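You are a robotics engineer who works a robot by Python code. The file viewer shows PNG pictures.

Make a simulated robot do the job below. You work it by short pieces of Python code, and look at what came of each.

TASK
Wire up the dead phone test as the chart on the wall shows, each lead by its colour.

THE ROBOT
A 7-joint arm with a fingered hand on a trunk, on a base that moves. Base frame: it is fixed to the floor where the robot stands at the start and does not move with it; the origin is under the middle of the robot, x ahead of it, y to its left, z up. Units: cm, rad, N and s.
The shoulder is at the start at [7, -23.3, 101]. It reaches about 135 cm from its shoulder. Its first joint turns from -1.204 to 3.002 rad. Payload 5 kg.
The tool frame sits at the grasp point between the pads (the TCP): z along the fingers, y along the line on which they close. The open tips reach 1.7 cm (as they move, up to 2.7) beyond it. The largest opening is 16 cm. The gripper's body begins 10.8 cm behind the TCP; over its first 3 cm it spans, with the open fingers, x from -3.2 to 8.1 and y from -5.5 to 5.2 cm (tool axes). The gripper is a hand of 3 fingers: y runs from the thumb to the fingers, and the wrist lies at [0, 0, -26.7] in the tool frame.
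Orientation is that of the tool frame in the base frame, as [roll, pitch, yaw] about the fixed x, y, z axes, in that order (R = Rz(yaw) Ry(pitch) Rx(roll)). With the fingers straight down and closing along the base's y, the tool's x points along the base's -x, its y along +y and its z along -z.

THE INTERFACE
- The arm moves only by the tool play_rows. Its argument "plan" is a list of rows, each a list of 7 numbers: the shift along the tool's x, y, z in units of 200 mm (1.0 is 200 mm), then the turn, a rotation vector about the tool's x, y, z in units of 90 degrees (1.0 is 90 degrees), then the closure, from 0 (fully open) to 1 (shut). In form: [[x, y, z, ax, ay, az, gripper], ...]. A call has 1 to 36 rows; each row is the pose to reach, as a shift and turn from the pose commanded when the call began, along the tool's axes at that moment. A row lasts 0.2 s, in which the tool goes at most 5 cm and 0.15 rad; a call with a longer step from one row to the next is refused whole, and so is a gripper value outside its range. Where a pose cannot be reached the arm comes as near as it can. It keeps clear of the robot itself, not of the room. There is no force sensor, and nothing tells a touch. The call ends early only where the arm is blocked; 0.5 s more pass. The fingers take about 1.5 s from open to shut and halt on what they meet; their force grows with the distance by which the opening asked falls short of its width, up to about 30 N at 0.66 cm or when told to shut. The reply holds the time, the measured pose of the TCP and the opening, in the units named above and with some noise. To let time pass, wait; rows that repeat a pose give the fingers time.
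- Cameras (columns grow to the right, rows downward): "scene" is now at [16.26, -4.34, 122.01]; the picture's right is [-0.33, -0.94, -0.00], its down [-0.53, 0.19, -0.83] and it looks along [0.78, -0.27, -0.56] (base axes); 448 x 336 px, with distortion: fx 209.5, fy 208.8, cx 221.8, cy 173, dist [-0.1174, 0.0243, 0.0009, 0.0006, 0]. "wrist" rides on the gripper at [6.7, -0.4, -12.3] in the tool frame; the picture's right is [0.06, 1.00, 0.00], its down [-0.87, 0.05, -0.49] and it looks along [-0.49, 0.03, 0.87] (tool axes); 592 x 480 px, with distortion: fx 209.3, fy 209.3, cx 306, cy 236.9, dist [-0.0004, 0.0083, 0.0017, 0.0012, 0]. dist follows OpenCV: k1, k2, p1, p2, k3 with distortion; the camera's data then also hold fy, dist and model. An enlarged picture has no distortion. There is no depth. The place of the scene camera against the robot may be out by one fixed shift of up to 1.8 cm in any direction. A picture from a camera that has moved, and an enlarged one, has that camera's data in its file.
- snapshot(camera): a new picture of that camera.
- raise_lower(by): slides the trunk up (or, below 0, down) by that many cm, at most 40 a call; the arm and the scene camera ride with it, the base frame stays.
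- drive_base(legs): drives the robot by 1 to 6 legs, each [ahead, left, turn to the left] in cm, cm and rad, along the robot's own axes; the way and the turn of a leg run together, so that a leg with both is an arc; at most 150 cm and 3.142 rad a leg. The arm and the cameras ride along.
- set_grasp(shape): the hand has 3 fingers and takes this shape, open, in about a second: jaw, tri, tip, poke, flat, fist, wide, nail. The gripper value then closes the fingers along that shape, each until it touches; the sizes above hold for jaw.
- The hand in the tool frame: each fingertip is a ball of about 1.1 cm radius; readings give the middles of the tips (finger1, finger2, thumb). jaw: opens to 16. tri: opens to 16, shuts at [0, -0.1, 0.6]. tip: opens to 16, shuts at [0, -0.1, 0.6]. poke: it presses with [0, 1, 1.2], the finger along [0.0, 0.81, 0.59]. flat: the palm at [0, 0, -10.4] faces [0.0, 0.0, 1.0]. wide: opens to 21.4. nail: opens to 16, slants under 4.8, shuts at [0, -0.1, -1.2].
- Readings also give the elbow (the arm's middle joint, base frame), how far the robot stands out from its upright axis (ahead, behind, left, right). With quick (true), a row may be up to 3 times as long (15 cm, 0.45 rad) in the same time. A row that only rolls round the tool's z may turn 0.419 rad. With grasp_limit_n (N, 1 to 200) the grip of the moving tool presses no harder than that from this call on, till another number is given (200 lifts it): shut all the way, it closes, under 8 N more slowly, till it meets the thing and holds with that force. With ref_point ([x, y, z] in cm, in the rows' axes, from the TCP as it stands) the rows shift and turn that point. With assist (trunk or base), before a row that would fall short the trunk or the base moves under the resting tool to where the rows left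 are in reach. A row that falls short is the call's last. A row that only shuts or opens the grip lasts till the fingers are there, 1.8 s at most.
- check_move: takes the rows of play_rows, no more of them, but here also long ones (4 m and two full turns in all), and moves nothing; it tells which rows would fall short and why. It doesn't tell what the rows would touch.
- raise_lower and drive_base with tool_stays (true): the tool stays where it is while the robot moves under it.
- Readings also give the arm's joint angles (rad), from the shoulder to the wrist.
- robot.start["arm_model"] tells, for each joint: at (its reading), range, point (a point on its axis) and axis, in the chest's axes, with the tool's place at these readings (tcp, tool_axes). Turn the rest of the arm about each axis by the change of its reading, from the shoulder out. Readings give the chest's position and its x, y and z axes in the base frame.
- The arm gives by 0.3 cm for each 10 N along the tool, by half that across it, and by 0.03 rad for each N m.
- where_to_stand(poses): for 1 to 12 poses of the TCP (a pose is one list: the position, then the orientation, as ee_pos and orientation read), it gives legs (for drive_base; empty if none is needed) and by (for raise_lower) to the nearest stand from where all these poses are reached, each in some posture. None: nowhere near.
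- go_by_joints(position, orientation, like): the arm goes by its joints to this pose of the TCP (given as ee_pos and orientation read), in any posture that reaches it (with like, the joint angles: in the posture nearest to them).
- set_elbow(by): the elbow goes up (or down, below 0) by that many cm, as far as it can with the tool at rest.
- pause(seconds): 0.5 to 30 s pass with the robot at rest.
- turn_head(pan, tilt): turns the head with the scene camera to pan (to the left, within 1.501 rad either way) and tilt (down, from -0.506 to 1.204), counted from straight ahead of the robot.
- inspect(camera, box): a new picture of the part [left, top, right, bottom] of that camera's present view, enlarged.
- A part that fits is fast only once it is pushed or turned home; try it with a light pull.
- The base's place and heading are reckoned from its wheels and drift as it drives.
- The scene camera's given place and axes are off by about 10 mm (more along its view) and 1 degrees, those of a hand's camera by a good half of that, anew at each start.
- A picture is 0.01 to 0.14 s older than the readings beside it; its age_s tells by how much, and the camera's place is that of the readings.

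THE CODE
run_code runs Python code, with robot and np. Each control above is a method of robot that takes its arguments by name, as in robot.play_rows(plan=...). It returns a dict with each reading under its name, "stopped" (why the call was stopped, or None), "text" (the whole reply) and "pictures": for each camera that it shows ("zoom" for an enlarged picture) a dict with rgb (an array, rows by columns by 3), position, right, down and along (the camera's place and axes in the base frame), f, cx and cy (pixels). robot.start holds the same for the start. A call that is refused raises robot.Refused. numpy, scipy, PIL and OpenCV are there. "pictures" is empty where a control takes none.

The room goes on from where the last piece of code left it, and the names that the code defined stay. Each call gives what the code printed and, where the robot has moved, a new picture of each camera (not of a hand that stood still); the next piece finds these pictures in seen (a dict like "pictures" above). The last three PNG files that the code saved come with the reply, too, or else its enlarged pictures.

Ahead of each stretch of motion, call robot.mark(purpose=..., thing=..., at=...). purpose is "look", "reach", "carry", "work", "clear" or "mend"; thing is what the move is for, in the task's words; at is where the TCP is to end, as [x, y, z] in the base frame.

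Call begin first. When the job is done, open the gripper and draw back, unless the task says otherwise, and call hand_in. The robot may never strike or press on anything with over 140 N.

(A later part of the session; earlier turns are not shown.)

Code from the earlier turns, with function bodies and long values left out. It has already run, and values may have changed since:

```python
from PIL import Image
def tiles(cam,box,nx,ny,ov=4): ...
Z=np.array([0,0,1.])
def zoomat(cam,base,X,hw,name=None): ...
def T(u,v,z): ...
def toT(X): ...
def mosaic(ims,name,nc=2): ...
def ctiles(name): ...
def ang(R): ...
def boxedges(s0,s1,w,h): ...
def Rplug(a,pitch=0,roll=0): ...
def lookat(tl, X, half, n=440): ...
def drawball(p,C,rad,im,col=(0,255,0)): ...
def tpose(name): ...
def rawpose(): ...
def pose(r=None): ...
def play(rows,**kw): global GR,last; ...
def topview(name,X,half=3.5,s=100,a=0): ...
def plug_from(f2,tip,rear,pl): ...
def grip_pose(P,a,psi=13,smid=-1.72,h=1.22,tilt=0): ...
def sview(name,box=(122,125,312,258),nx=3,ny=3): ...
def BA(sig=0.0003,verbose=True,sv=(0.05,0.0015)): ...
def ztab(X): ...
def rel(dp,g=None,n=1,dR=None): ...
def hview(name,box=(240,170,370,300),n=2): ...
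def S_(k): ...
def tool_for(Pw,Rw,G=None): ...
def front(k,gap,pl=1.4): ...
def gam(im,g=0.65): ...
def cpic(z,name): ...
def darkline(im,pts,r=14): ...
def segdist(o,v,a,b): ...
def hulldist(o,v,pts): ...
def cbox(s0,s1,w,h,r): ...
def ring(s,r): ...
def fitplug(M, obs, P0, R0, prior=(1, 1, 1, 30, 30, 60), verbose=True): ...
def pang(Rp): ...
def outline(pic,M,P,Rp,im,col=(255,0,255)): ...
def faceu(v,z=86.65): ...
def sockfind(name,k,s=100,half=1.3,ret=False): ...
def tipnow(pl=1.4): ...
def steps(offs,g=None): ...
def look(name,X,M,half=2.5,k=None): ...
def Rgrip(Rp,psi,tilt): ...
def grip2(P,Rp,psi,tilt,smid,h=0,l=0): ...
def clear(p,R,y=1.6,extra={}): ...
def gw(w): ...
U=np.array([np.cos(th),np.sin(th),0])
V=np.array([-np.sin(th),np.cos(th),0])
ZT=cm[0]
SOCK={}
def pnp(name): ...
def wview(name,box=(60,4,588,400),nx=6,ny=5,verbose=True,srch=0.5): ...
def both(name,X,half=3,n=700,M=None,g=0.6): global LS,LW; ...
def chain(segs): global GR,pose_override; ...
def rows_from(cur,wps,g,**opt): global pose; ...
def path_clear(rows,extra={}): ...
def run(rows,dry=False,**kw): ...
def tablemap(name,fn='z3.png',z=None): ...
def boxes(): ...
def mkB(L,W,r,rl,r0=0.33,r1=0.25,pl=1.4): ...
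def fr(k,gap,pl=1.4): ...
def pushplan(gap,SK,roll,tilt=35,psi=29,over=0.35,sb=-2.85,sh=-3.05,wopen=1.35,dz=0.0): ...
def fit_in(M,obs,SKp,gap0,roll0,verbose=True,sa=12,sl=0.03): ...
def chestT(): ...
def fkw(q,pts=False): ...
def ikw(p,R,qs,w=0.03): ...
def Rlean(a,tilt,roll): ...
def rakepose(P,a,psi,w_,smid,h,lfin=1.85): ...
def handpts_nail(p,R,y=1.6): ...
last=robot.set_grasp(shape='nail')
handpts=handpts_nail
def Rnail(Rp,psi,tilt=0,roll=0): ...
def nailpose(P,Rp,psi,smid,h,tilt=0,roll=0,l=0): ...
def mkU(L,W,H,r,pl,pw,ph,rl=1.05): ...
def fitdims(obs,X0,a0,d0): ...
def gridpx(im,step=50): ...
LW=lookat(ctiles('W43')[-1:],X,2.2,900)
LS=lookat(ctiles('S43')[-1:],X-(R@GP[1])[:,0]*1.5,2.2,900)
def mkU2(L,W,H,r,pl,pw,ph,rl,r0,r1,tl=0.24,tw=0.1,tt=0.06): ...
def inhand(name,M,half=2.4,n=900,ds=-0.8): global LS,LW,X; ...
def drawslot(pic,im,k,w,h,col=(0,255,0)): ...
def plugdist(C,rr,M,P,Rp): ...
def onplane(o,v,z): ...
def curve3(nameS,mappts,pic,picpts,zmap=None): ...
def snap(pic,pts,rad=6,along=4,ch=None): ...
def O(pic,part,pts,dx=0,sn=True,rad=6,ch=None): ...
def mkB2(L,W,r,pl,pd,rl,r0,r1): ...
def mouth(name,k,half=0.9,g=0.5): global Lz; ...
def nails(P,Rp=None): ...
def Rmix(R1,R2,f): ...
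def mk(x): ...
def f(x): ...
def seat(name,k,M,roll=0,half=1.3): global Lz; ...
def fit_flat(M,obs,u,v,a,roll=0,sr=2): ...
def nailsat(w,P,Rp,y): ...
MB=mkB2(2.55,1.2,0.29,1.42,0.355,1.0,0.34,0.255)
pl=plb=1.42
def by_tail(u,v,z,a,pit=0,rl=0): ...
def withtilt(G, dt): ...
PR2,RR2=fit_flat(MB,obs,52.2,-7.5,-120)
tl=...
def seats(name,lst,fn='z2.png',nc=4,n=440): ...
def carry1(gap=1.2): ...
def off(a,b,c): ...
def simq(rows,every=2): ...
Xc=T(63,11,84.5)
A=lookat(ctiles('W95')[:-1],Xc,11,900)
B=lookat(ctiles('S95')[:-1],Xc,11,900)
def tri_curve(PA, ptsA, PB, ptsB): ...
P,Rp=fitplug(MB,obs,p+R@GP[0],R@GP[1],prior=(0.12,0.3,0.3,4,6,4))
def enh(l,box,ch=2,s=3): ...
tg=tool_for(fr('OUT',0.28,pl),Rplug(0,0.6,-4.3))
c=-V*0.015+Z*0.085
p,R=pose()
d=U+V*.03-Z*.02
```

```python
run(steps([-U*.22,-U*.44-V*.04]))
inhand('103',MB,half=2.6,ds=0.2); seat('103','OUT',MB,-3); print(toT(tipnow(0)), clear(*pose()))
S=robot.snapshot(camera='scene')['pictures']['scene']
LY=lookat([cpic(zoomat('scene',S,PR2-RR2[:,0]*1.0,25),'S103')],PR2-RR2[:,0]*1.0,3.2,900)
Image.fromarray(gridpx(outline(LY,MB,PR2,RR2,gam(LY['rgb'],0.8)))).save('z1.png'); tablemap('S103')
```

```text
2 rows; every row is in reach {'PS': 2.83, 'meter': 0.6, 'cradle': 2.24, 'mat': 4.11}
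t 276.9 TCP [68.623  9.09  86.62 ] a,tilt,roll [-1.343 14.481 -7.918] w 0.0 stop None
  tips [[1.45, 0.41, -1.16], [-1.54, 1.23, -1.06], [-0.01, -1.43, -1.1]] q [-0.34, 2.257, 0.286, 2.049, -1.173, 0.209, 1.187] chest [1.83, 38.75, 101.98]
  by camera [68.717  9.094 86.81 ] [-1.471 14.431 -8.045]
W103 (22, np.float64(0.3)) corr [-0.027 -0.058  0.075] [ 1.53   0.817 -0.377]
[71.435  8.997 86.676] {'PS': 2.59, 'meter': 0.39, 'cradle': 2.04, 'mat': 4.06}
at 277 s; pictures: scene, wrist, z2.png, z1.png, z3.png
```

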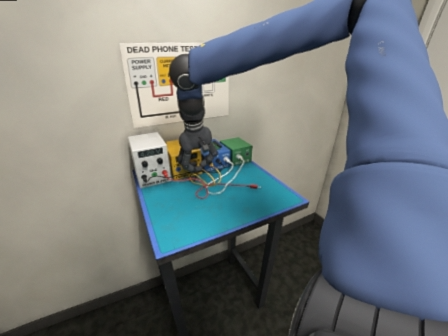

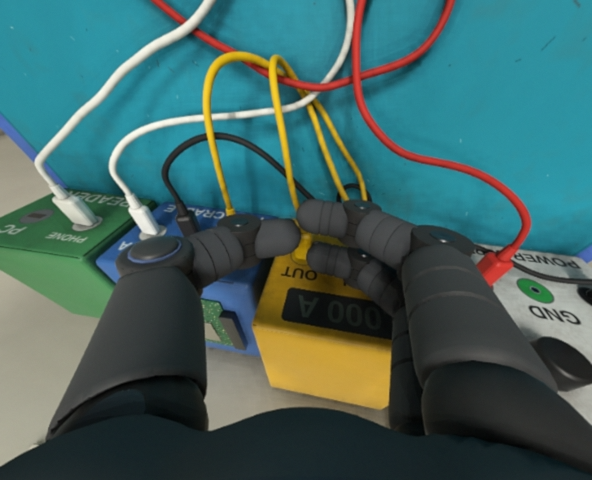

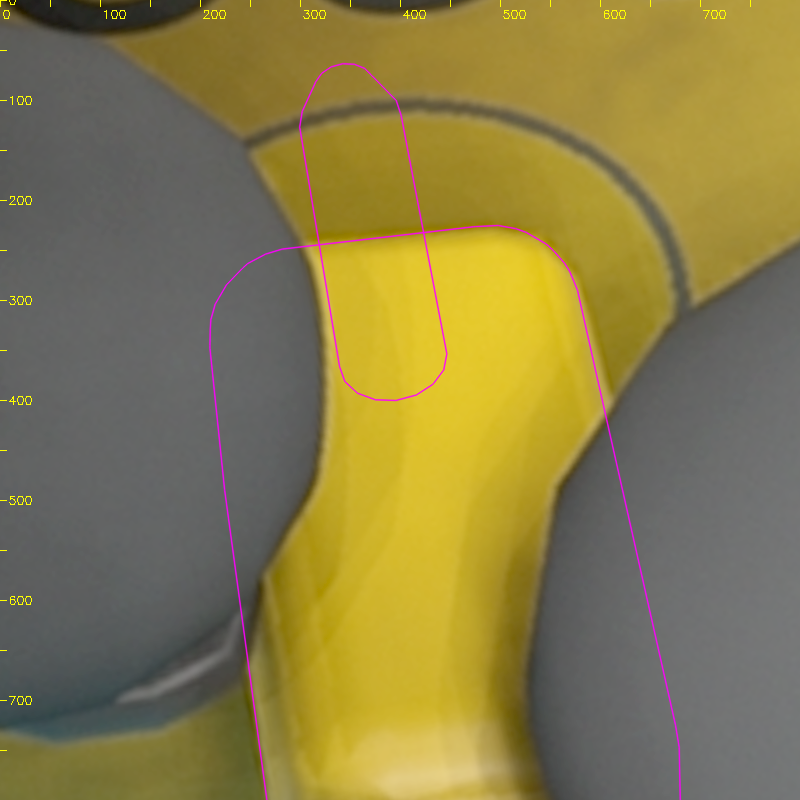

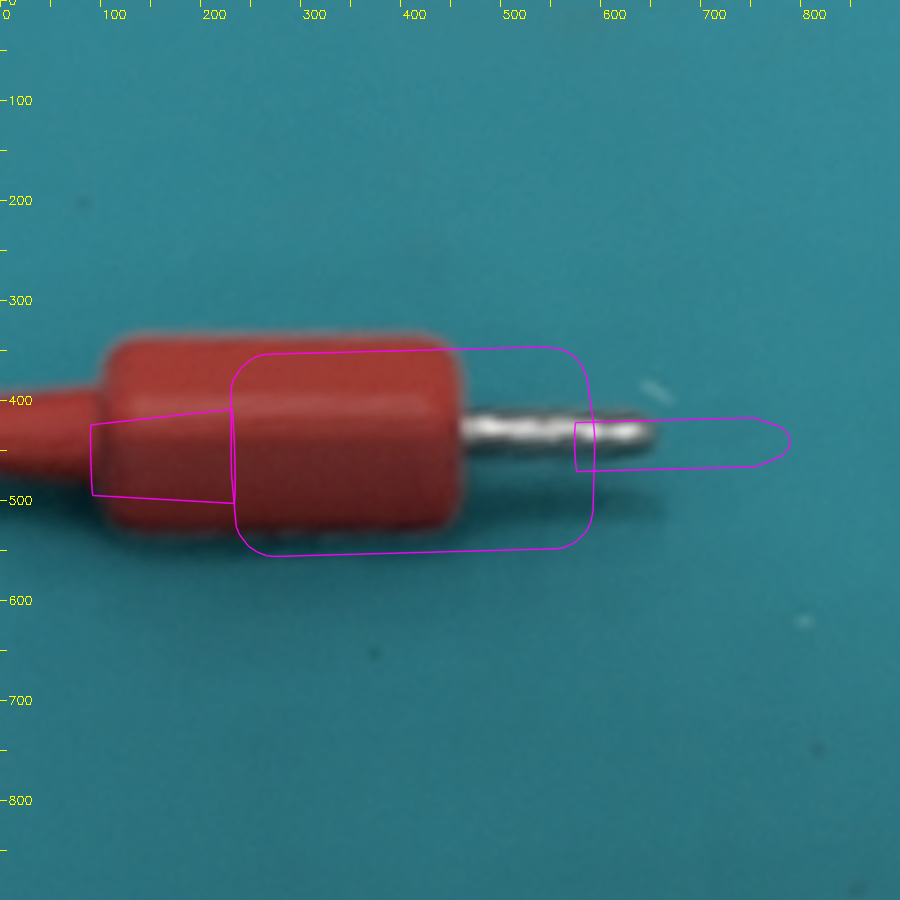

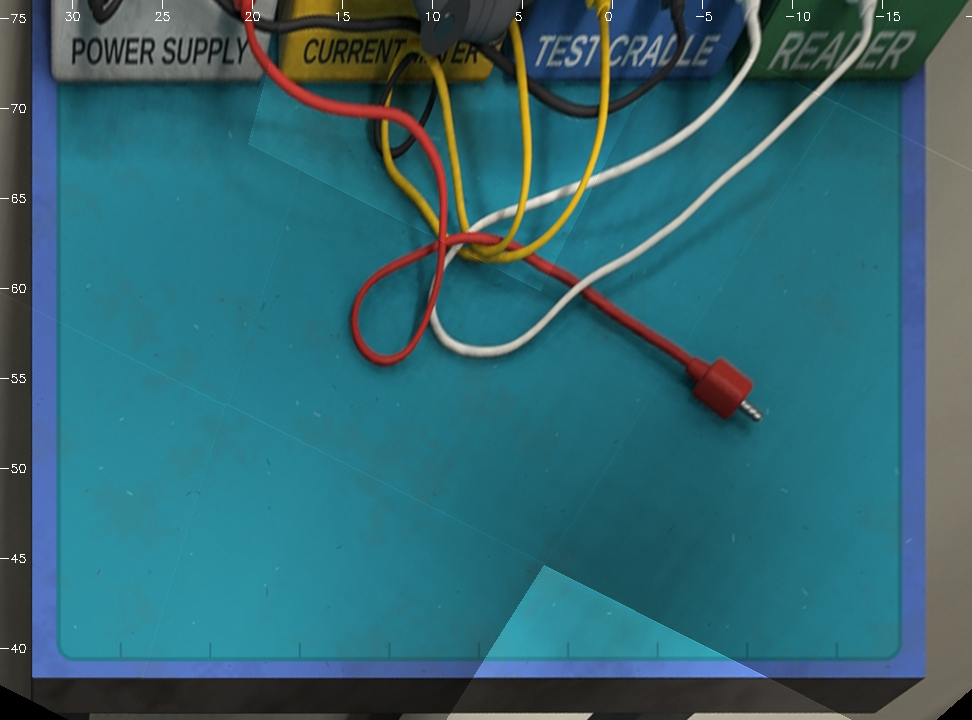

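```python
obs=[O(LY,'body',[(150,333),(250,333),(350,333),(410,333),(448,349),(462,390),(463,480),(448,517),(400,532),(280,533),(160,533),(117,517),(117,348)],ch=0),
     O(LY,'pin',[(500,406),(600,406),(657,430),(600,456),(500,456)],sn=False),
     O(LY,'rel',[(20,390),(80,386),(20,470),(80,480)],ch=0)]
PR2,RR2=fit_flat(MB,obs,53,-6.7,-126)
Image.fromarray(gridpx(outline(LY,MB,PR2,RR2,gam(LY['rgb'],0.8)))).save('z1.png')
am=robot.start['arm_model']; 
print([ (j['range']) for j in am['joints']] if 'joints' in am else am)
RR2f=Rplug(pang(RR2)[0],0,0); PR2f=T(*toT(PR2)[:2],ZT+0.6)
gp=nailpose(PR2f,RR2f,11,-2.0,0.1,tilt=12.5,roll=-4,l=0.0)
print(toT(gp[0]),ang(gp[1]),clear(*gp,2.05)); nailsat(gp,PR2f,RR2f,2.05)
print(ikw(*gp,[0,2.3,-0.16,2.3,-1.24,0.42,2.9]))
print(last["joints allow a turn about the tool's z of"])
```

```text
res [-0.01 -0.01  0.   -0.02 -0.02  0.01  0.01 -0.   -0.01 -0.02 -0.02 -0.   -0.01  0.   -0.   -0.01  0.   -0.    0.    0.01 -0.    0.01]
front [53.119 -6.778 82.723] tip [52.263 -7.911 82.719] a,pitch,roll [-127.076   -0.158   -7.914] sig [0.019 0.029 0.02 ] [1.71  0.911 2.806]
{'at': [-0.12182, 2.56354, 0.50876, 1.84603, -1.43326, 0.99903, 0.68993], 'range': [[-1.15192, 2.96706], [-0.40143, 2.56563], [-2.56563, 2.56563], [0.03491, 2.51327], [-1.46608, 1.46608], [-2.00713, 2.00713], [-3.00197, 3.00197]], 'point': [[6.74, -14.11, 0.13], [6.74, -22.9, 0.17], [8.42, -32.05, 14.22], [15.73, -51.85, 47.6], [52.55, -30.46, 47.65], [57.62, -36.61, 42.62], [57.64, -36.65, 37.12]], 'axis': [[0.0, -1.0, 0.0042], [-0.9929, 0.0005, 0.119], [0.0996, -0.5429, 0.8339], [-0.4269, 0.7337, 0.5286], [0.3402, -0.4114, 0.8456], [0.7714, 0.6363, -0.0008], [0.0049, -0.0072, -1.0]], 'slides': [False, False, False, False, False, False, False], 'tcp': [57.75, -36.8, 15.94],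 'tool_axes': [[-1.0, 0.0001, -0.0049], [0.0002, 1.0, -0.0072], [0.0049, -0.0072, -1.0]]}
[54.688 -4.587 82.471] [-116.274   11.596   -6.296] {'mat': -0.06}
  rear ball [-4.76  1.7   0.34] nail corner [-3.83  0.98 -0.38]
  front ball [-1.9   2.32  0.99] nail corner [-0.97  1.6   0.27]
  thumb ball [-2.58 -2.06  1.24] nail corner [-1.89 -1.24  0.11]
(array([-0.155,  2.279, -0.14 ,  2.046, -1.191,  0.547,  2.916]), np.float64(0.00471641225504214), np.float64(0.08596963217966547))
[1.745, -4.189]
at 277 s; pictures: z1.png
```

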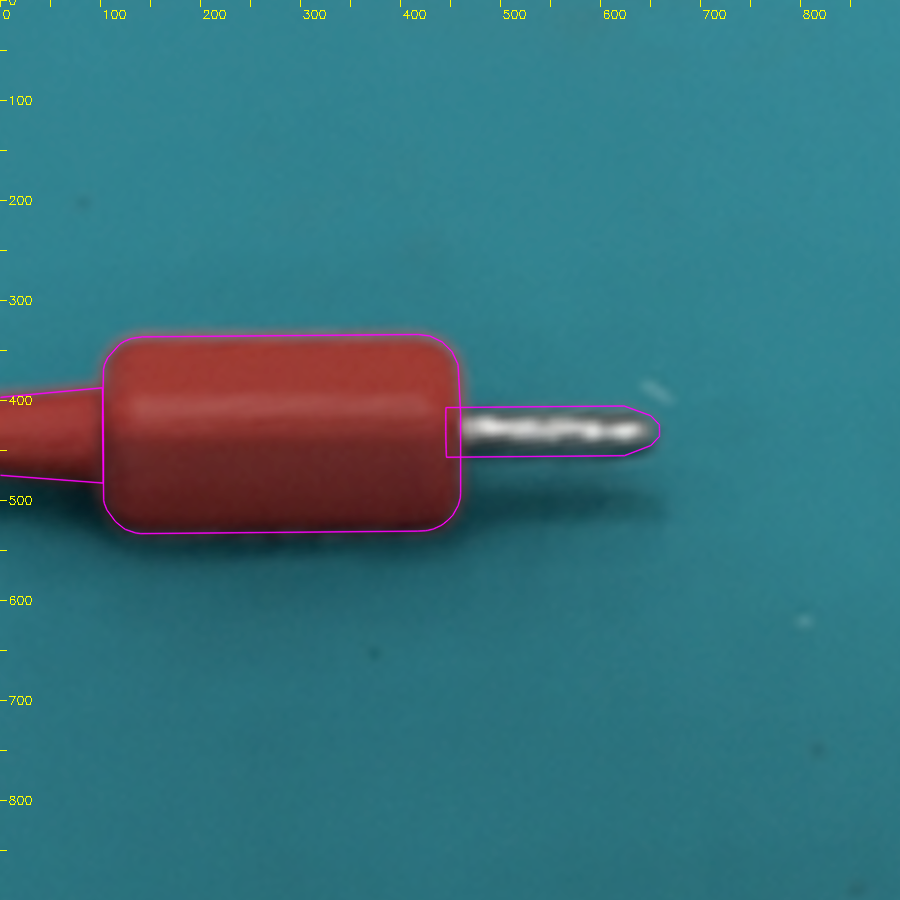

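```python
W=robot.snapshot(camera='wrist')['pictures']['wrist']
tl=tiles('wrist',[0,0,420,260],3,2)
Xc=T(61,-1,84.5)
A=lookat([cpic(t,'W103') for t in tl],Xc,12,900); B=lookat(ctiles('S103')[:-1],Xc,12,900)
mosaic([gridpx(gam(l['rgb'],0.7)) for l in (A,B)],'z1.png')
```

```text
Traceback (most recent call last):
  File "code201", line 2, in <module>
    tl=tiles('wrist',[0,0,420,260],3,2)
  File "code5", line 23, in tiles
    out.append(robot.inspect(camera=cam,box=[int(round(x)) for x in bx])['pictures']['zoom'])
               ~~~~~~~~~~~~~^^^^^^^^^^^^^^^^^^^^^^^^^^^^^^^^^^^^^^^^^^^^
Refused: -4 is not a number from 0 to 592
at 277 s; pictures: none, as the robot has not moved
```

```python
tl=tiles('wrist',[8,8,420,260],3,2)
Xc=T(61,-1,84.5)
A=lookat([cpic(t,'W103') for t in tl],Xc,12,900); B=lookat(ctiles('S103')[:-1],Xc,12,900)
mosaic([gridpx(gam(l['rgb'],0.7)) for l in (A,B)],'z1.png')
```

```text
at 277 s; pictures: z1.png
```

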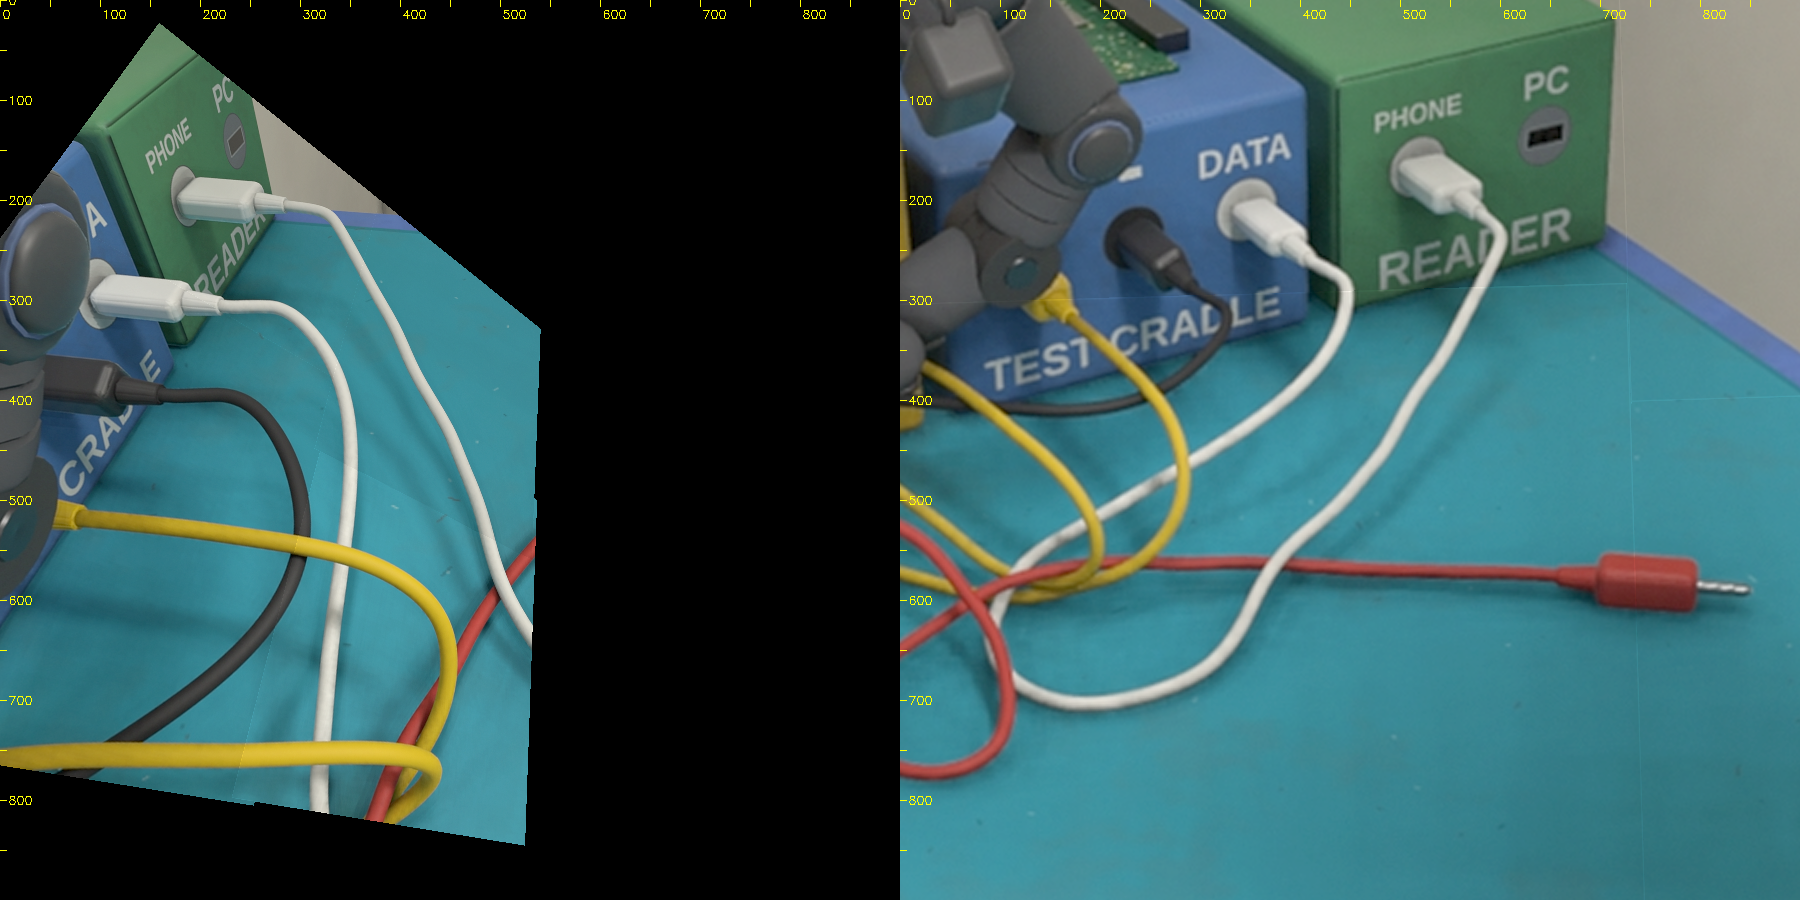

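```python
CW=tri_curve(A,[(285,204),(325,210),(345,235),(385,315),(420,385),(455,450),(482,520),(503,585),(530,635)],B,[(600,240),(575,285),(545,345),(510,405),(480,460),(435,510),(390,550),(355,595)])
def densify(C,n=10): 
    t=np.linspace(0,len(C)-1,n*len(C)); return np.stack([np.interp(t,range(len(C)),C[:,k]) for k in range(3)],1)
def cabdist(p,R,y,C):
    c,rr=handpts(p,R,y); D=np.linalg.norm(c[:,None]-densify(C)[None],axis=2)-rr[:,None]-0.18; return round(float(D.min()),2)
print('white',cabdist(*gp,2.05,CW))
p,R=pose()
def off(a,b,c): return p+U*a+V*b+Z*c
hov=(gp[0]+Z*1.7,gp[1])
w2=[(off(-1.0,0,2.2),R),(T(63.5,6.5,91.2),Rlean(-22,12,-7)),(T(58.5,1,91),Rlean(-65,11,-6)),(T(55.5,-3.2,88.8),Rlean(-102,11.5,-6)),(gp[0]+Z*3.4,Rmix(Rlean(-102,11.5,-6),gp[1],0.85)),hov]
rows=chain([(w2,gw(2.0),dict(vmax=2.4,wmax=0.14))])
simq(rows); run(rows,dry=True)
print([cabdist(*a,2.05,CW) for a in w2])
print(robot.check_move(plan=chain([(w2+[gp],gw(2.0),dict(vmax=2.4,wmax=0.14))]))['text'][:400])
```

```text
(600, 240) 0.0 [66.2 -9.1 86.5]
(575, 285) 0.02 [65.  -7.4 86. ]
(545, 345) 0.0 [63.7 -5.6 85.2]
(510, 405) 0.01 [62.4 -3.7 84.4]
(480, 460) 0.01 [61.2 -2.  83.8]
(435, 510) 0.01 [60.1 -0.  83.4]
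(390, 550) 0.01 [59.3  1.8 83.1]
(355, 595) 0.19 [58.5  3.3 82.7]
white 0.25
0 [68.4  9.1 87.6] [-1. 14. -8.] [-0.31  2.29  0.24  2.05 -1.13  0.24  1.18]
2 [66.1  8.2 90.2] [-10.  14.  -7.] [-0.26  2.32  0.21  2.06 -1.17  0.31  1.33]
4 [63.2  6.3 91.2] [-25.  12.  -7.] [-0.21  2.35  0.16  2.08 -1.19  0.38  1.56]
6 [61.1  4.3 91.2] [-41.  12.  -6.] [-0.18  2.36  0.11  2.08 -1.21  0.43  1.8 ]
8 [59.5  2.2 91.1] [-56.  11.  -6.] [-0.16  2.37  0.06  2.08 -1.22  0.48  2.02]
10 [58.   0.3 90.9] [-72.  11.  -6.] [-0.14  2.38  0.01  2.07 -1.23  0.53  2.24]
12 [56.7 -1.4 90.2] [-88.  11.  -6.] [-0.13  2.38 -0.04  2.06 -1.23  0.57  2.47]
14 [55.5 -3.2 88.8] [-103.   12.   -6.] [-0.12  2.36 -0.09  2.04 -1.23  0.6   2.69]
16 [54.7 -4.6 85. ] [-115.   12.   -6.] [-0.13  2.31 -0.14  2.04 -1.21  0.58  2.88]
17 [54.7 -4.6 84.2] [-116.   12.   -6.] [-0.14  2.3  -0.14  2.04 -1.2   0.57  2.9 ]
18 rows; every row is in reach {'PS': 2.86, 'meter': 0.72, 'cradle': 2.36, 'mat': 1.63}
[10.12, 9.02, 7.47, 4.28, 2.25, 1.27]
every row is in reach
fingertips at the last pose, as now bent (base frame): [[50.6, -23.7, 83.1], [48.9, -26.3, 83.5], [48.3, -23.3, 83.6]]
at 277 s; pictures: scene, wrist
```

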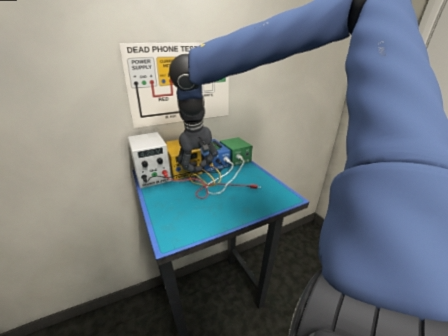

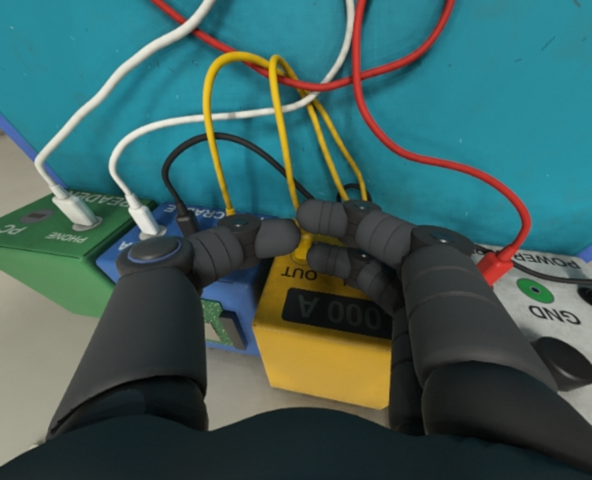

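```python
robot.mark(purpose='clear',thing='yellow lead at meter OUT',at=[float(x) for x in off(-0.5,0,1.6)])
rows=steps([U*.04],gw(1.6))+steps([Z*.05,-U*.15+Z*.7,-U*.5+Z*1.6],gw(1.6))
run(rows,grasp_limit_n=10)
both('104',SOCK['OUT']-U*2,4,800)
```

```text
4 rows; every row is in reach {'PS': 2.45, 'meter': 0.34, 'cradle': 2.01, 'mat': 4.02}
t 278.8 TCP [68.084  9.091 88.2  ] a,tilt,roll [-1.327 14.365 -7.922] w 1.71 stop None
  tips [[1.5, 1.89, -1.08], [-1.51, 1.92, -1.25], [0.01, -2.05, -1.37]] q [-0.314, 2.264, 0.29, 2.054, -1.19, 0.232, 1.183] chest [1.79, 38.75, 101.97]
  by camera [68.117  9.1   88.261] [-1.461 14.308 -8.103]
W104 (23, np.float64(0.2)) corr [-0.057  0.006 -0.019] [0.621 1.598 0.626]
at 279 s; pictures: scene, wrist, z1.png
```

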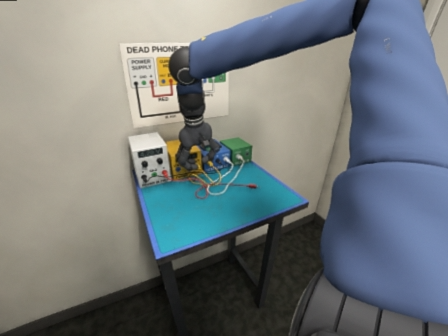

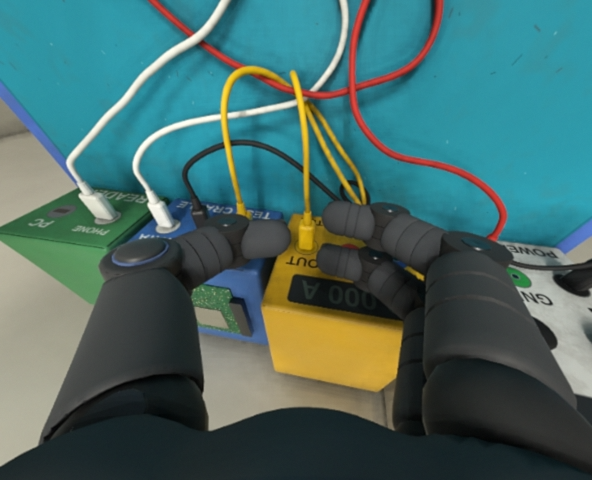

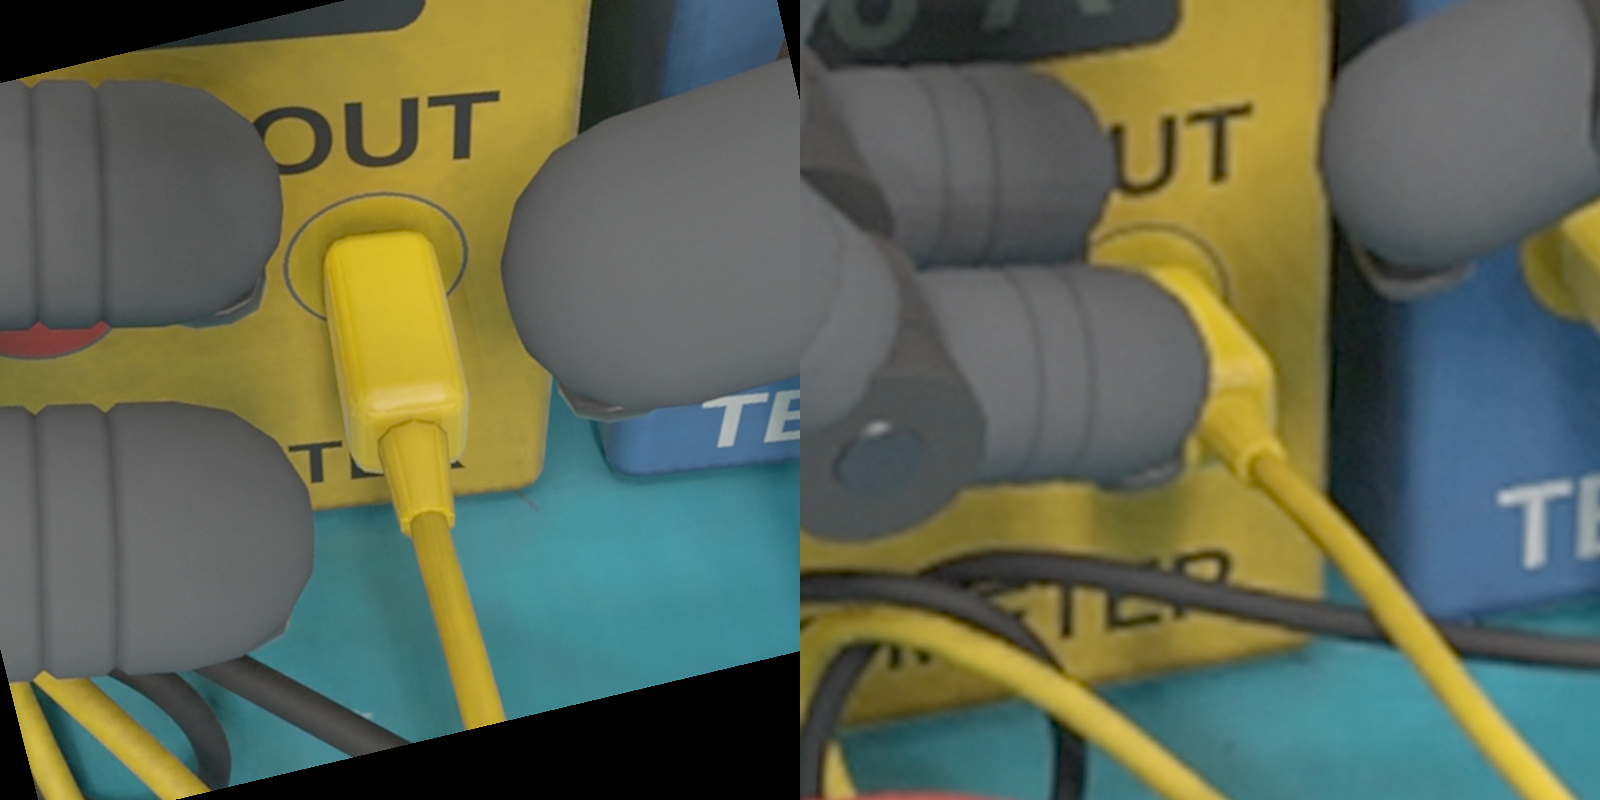

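```python
w2=[(off(-1.8,-0.3,3.1),R),(T(63.5,6.5,91.2),Rlean(-22,12,-7)),(T(58.5,1,91),Rlean(-65,11,-6)),(T(55.5,-3.2,88.8),Rlean(-102,11.5,-6)),(gp[0]+Z*3.4,Rmix(Rlean(-102,11.5,-6),gp[1],0.85)),hov]
robot.mark(purpose='reach',thing='red lead, loose plug',at=[float(x) for x in gp[0]])
run(chain([(w2,gw(2.0),dict(vmax=2.4,wmax=0.14))]))
both('105',PR2-RR2[:,0]*1.3,3.2,900)
mosaic([gridpx(outline(l,MB,PR2,RR2,gam(l['rgb'],0.8))) for l in (LW,LS)],'z1.png'); tablemap('S105'); nails(PR2f,RR2f)
```

```text
18 rows; every row is in reach {'meter': 1.51, 'mat': 1.63}
t 282.8 TCP [54.58  -4.669 84.02 ] a,tilt,roll [-115.963   11.841   -6.541] w 1.88 stop None
  tips [[1.57, 2.08, -1.09], [-1.49, 2.03, -1.17], [0.05, -2.06, -1.33]] q [-0.136, 2.297, -0.124, 2.046, -1.222, 0.574, 2.904] chest [1.65, 38.6, 101.82]
  by camera [54.616 -4.605 84.144] [-115.929   11.813   -6.562]
W105 (7, np.float64(0.25)) corr [0.043 0.024 0.023] [0.128 0.359 2.487]
rear ball [-4.76  1.71  1.92] nail front corner [-3.82  0.99  1.21]
front ball [-1.84  2.31  2.62] nail front corner [-0.9   1.59  1.91]
thumb ball [-2.57 -1.99  2.93] nail front corner [-1.88 -1.17  1.79]
at 283 s; pictures: scene, wrist, z1.png, z3.png
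```

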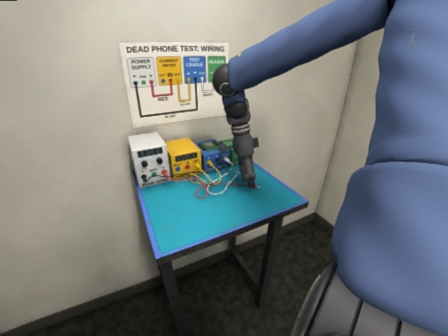

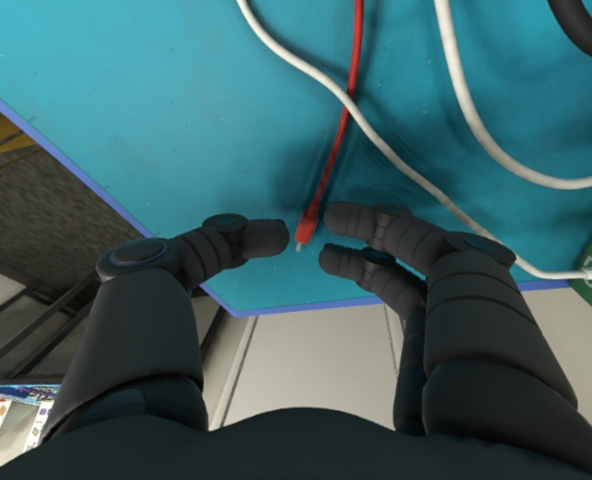

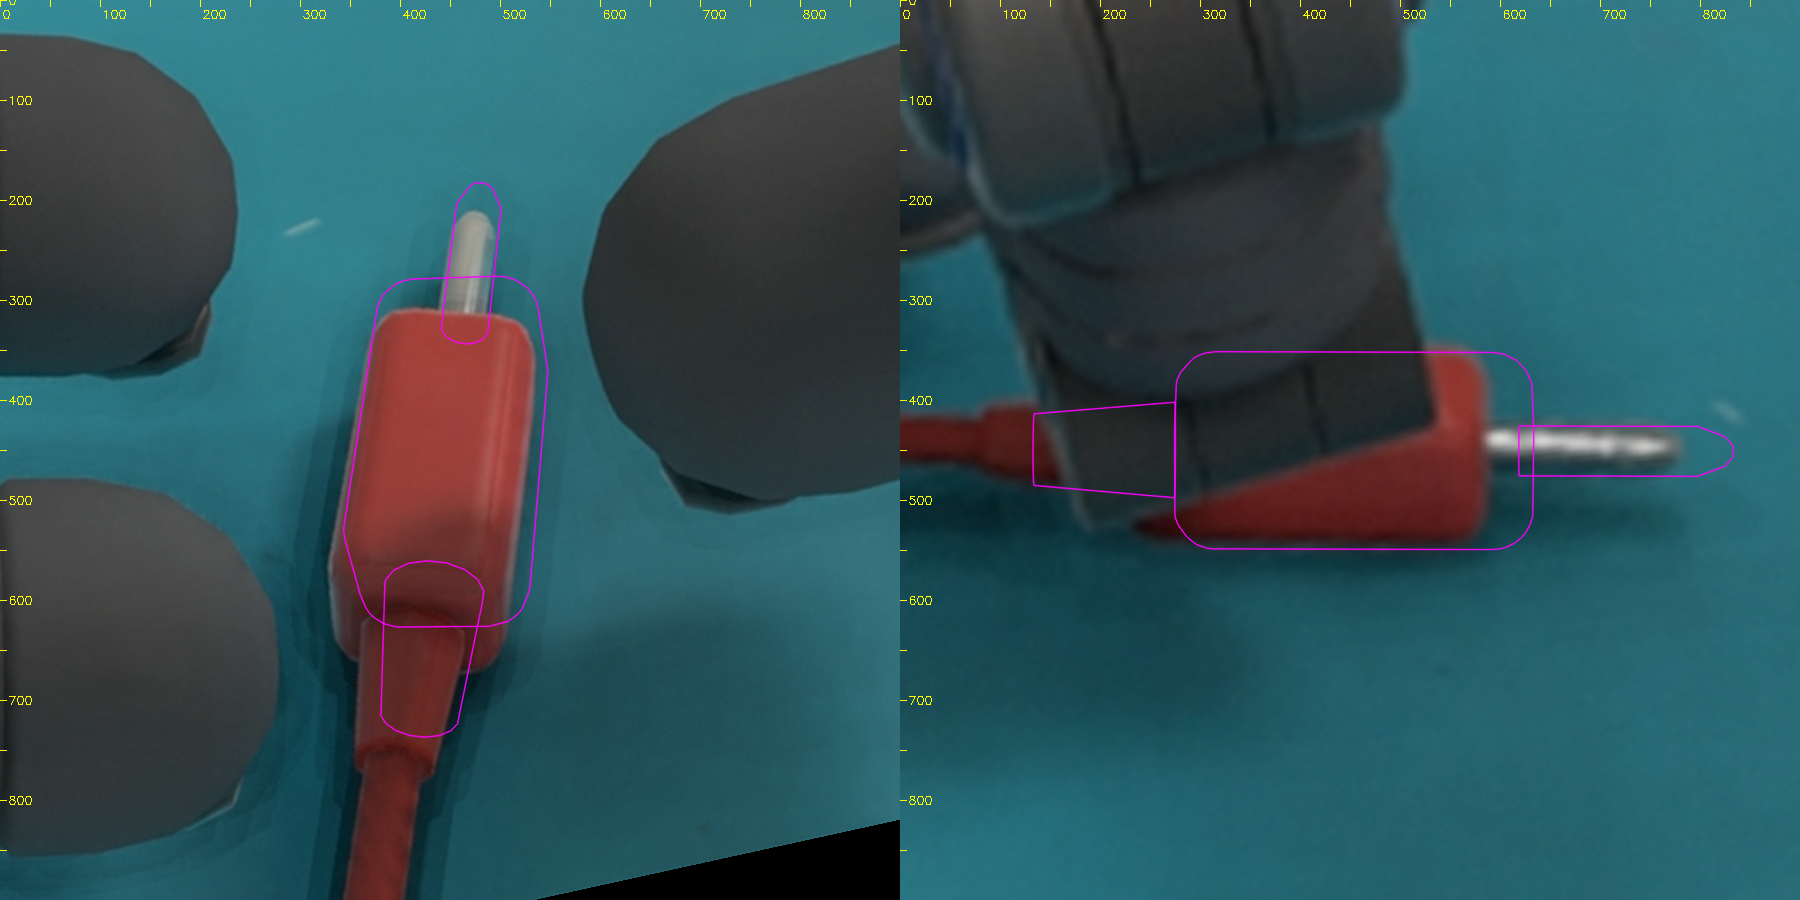

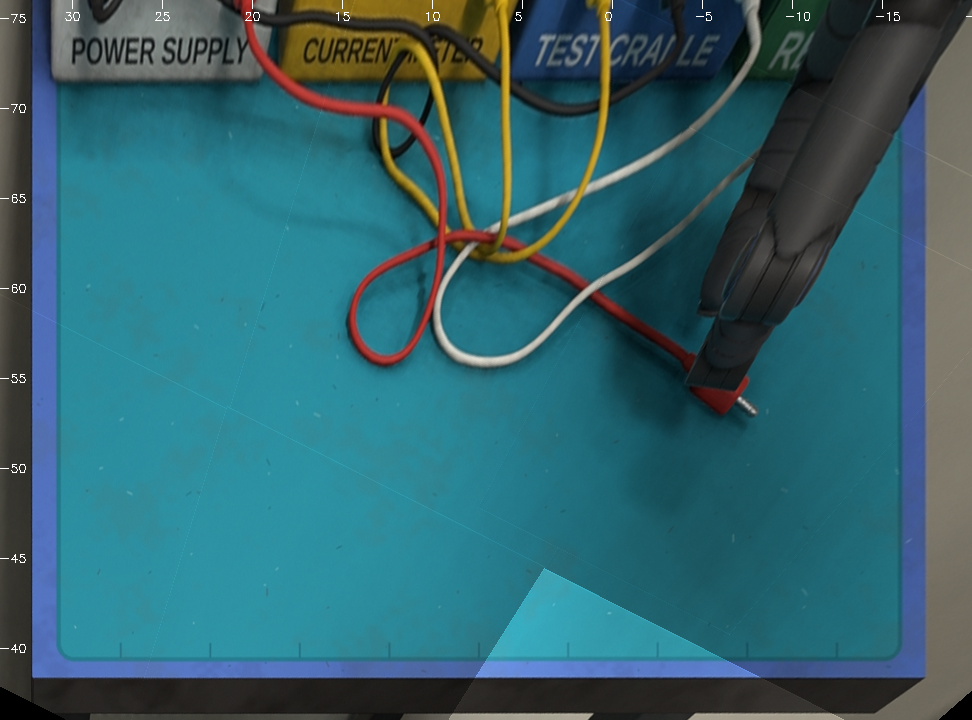

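```python
obs=[O(LW,'body',[(372,330),(358,410),(343,500),(330,575),(338,640),(405,309),(495,315),(527,330),(534,385),(522,480),(508,590),(495,665)],ch=1),
     O(LW,'pin',[(448,250),(441,295),(475,210),(495,240),(489,300)],sn=False),
     O(LW,'rel',[(358,690),(355,750),(452,700),(436,765)],ch=1),
     O(LS,'body',[(1450,346),(1478,357),(1488,395),(1487,490),(1475,530),(1430,542),(1300,542),(1190,541)],900,ch=0),
     O(LS,'pin',[(1683,447),(1600,421),(1600,468),(1530,417)],900,sn=False)]
PR2,RR2=fit_flat(MB,obs,53.4,-6.5,-129)
mosaic([gridpx(outline(l,MB,PR2,RR2,gam(l['rgb'],0.8))) for l in (LW,LS)],'z1.png')
RR2f=Rplug(pang(RR2)[0],0,0); PR2f=T(*toT(PR2)[:2],ZT+0.62)
gp=nailpose(PR2f,RR2f,12,-2.03,0.1,tilt=12,roll=-4,l=0.0)
print(toT(gp[0]),ang(gp[1]),clear(*gp,2.05),cabdist(*gp,2.05,CW)); nailsat(gp,PR2f,RR2f,2.05)
rows=chain([([(gp[0]+Z*0.7,gp[1]),gp],None,dict(vmax=0.7,wmax=0.05))]); simq(rows,1); run(rows,dry=True)
```

```text
res [-0.02 -0.01  0.    0.    0.01 -0.01 -0.01 -0.01  0.    0.   -0.    0.   -0.   -0.    0.   -0.01  0.01  0.02  0.01  0.03  0.01 -0.03 -0.02  0.01  0.04  0.02
 -0.02 -0.03 -0.03 -0.    0.   -0.02  0.02]
front [53.364 -6.522 82.747] tip [52.48  -7.634 82.753] a,pitch,roll [-128.47     0.271   -0.612] sig [0.009 0.008 0.01 ] [0.217 0.503 1.287]
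[54.995 -4.336 82.498] [-116.662   10.993   -6.393] {'mat': -0.02} 0.0
  rear ball [-4.82  1.66  0.36] nail corner [-3.88  0.95 -0.36]
  front ball [-1.96  2.33  0.98] nail corner [-1.02  1.62  0.25]
  thumb ball [-2.56 -2.07  1.26] nail corner [-1.9  -1.24  0.11]
0 [54.7 -4.6 84. ] [-116.   12.   -6.] [-0.15  2.3  -0.13  2.04 -1.2   0.58  2.9 ]
1 [54.9 -4.4 83.6] [-116.   11.   -6.] [-0.15  2.29 -0.13  2.03 -1.2   0.57  2.91]
2 [55.  -4.3 83.1] [-117.   11.   -6.] [-0.15  2.28 -0.13  2.04 -1.19  0.56  2.92]
3 [55.  -4.3 82.7] [-117.   11.   -6.] [-0.16  2.28 -0.13  2.04 -1.19  0.56  2.92]
4 [55.  -4.3 82.5] [-117.   11.   -6.] [-0.16  2.28 -0.13  2.04 -1.19  0.56  2.92]
5 rows; every row is in reach {'mat': -0.02}
at 283 s; pictures: scene, wrist, z1.png
```

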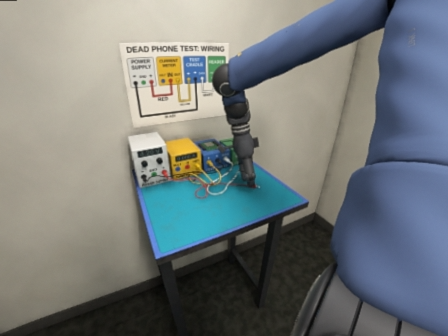

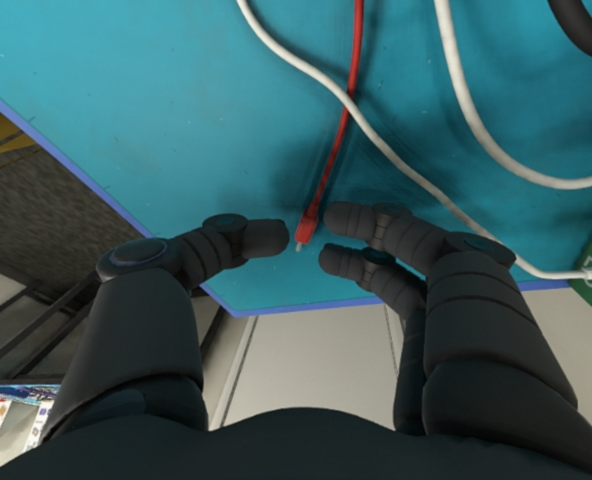

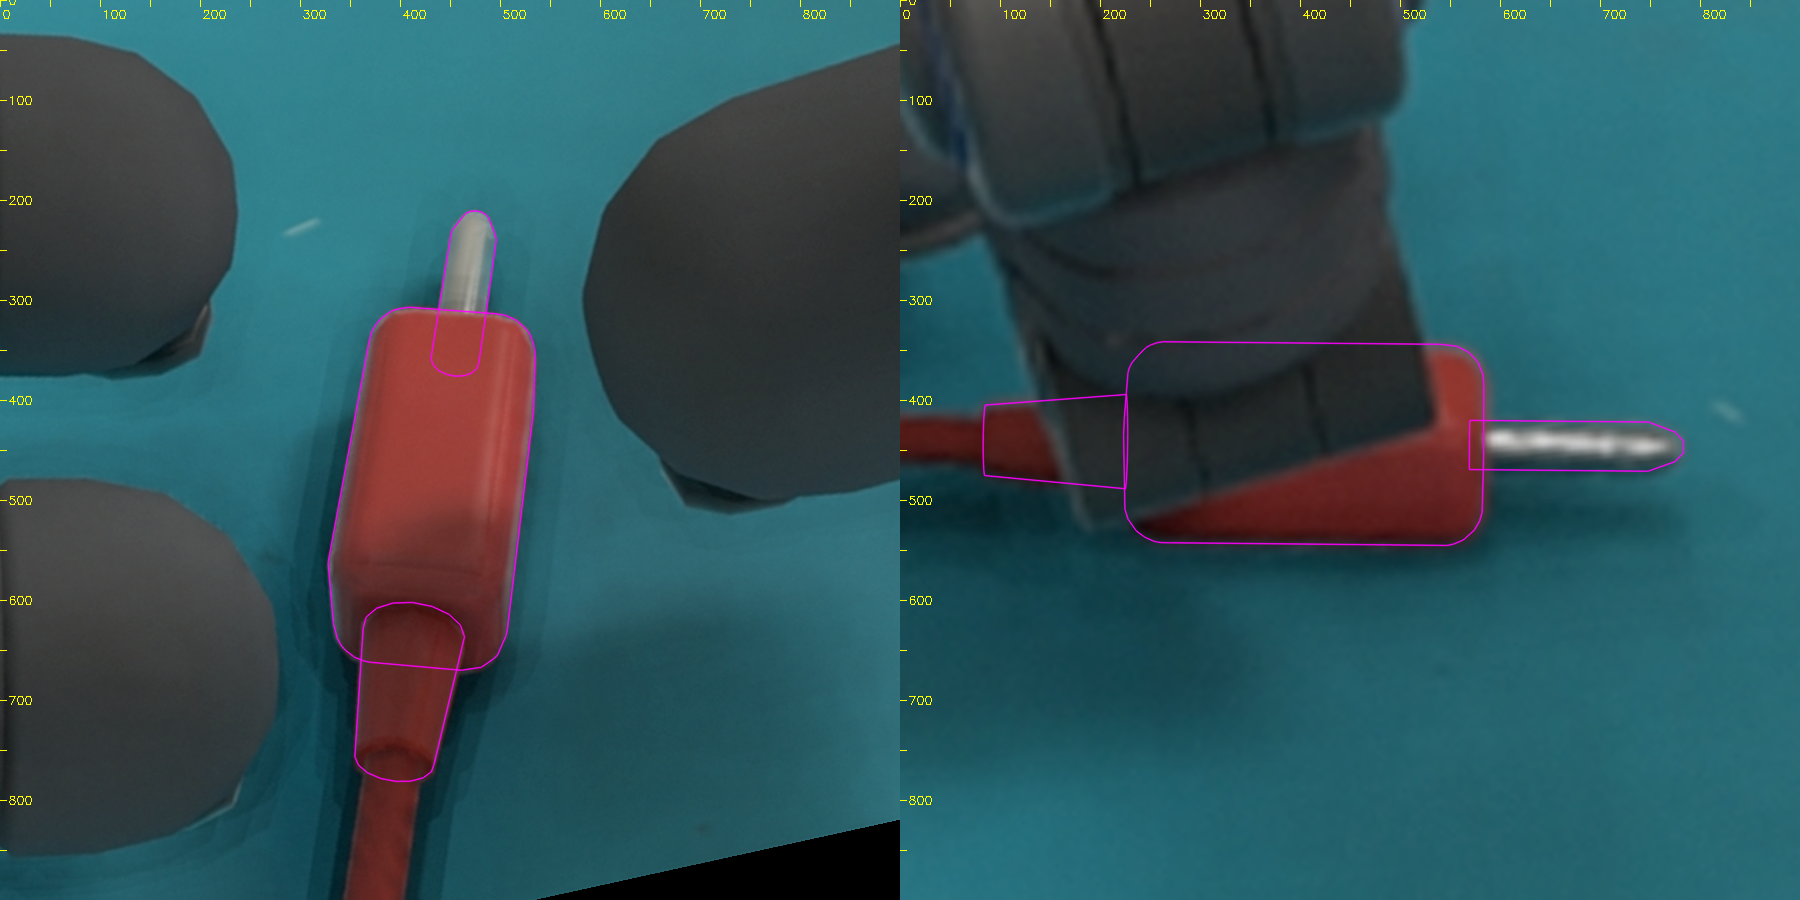

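```python
gp=nailpose(PR2f,RR2f,12,-2.08,0.1,tilt=12,roll=-4,l=0.0)
robot.mark(purpose='reach',thing='red lead, loose plug',at=[float(x) for x in gp[0]])
run(chain([([(gp[0]+Z*0.7,gp[1]),gp],None,dict(vmax=0.7,wmax=0.05))]))
both('106',PR2-RR2[:,0]*1.3,3.2,900)
mosaic([gridpx(outline(l,MB,PR2,RR2,gam(l['rgb'],0.8))) for l in (LW,LS)],'z1.png'); nails(PR2f,RR2f)
```

```text
5 rows; every row is in reach {'mat': -0.02}
t 284.2 TCP [55.104 -4.147 82.47 ] a,tilt,roll [-116.939   10.899   -6.224] w 1.88 stop None
  tips [[1.57, 2.08, -1.09], [-1.49, 2.03, -1.17], [0.05, -2.06, -1.33]] q [-0.148, 2.278, -0.126, 2.049, -1.192, 0.55, 2.937] chest [1.64, 38.62, 101.87]
  by camera [55.092 -4.243 82.461] [-116.866   10.917   -6.062]
W106 (9, np.float64(0.31)) corr [-0.049  0.094 -0.027] [ 0.574 -0.111 -0.359]
rear ball [-4.95  1.66  0.35] nail front corner [-4.02  0.95 -0.38]
front ball [-2.02  2.28  1.  ] nail front corner [-1.09  1.57  0.27]
thumb ball [-2.71 -2.02  1.3 ] nail front corner [-2.05 -1.19  0.16]
at 284 s; pictures: scene, wrist, z1.png
```

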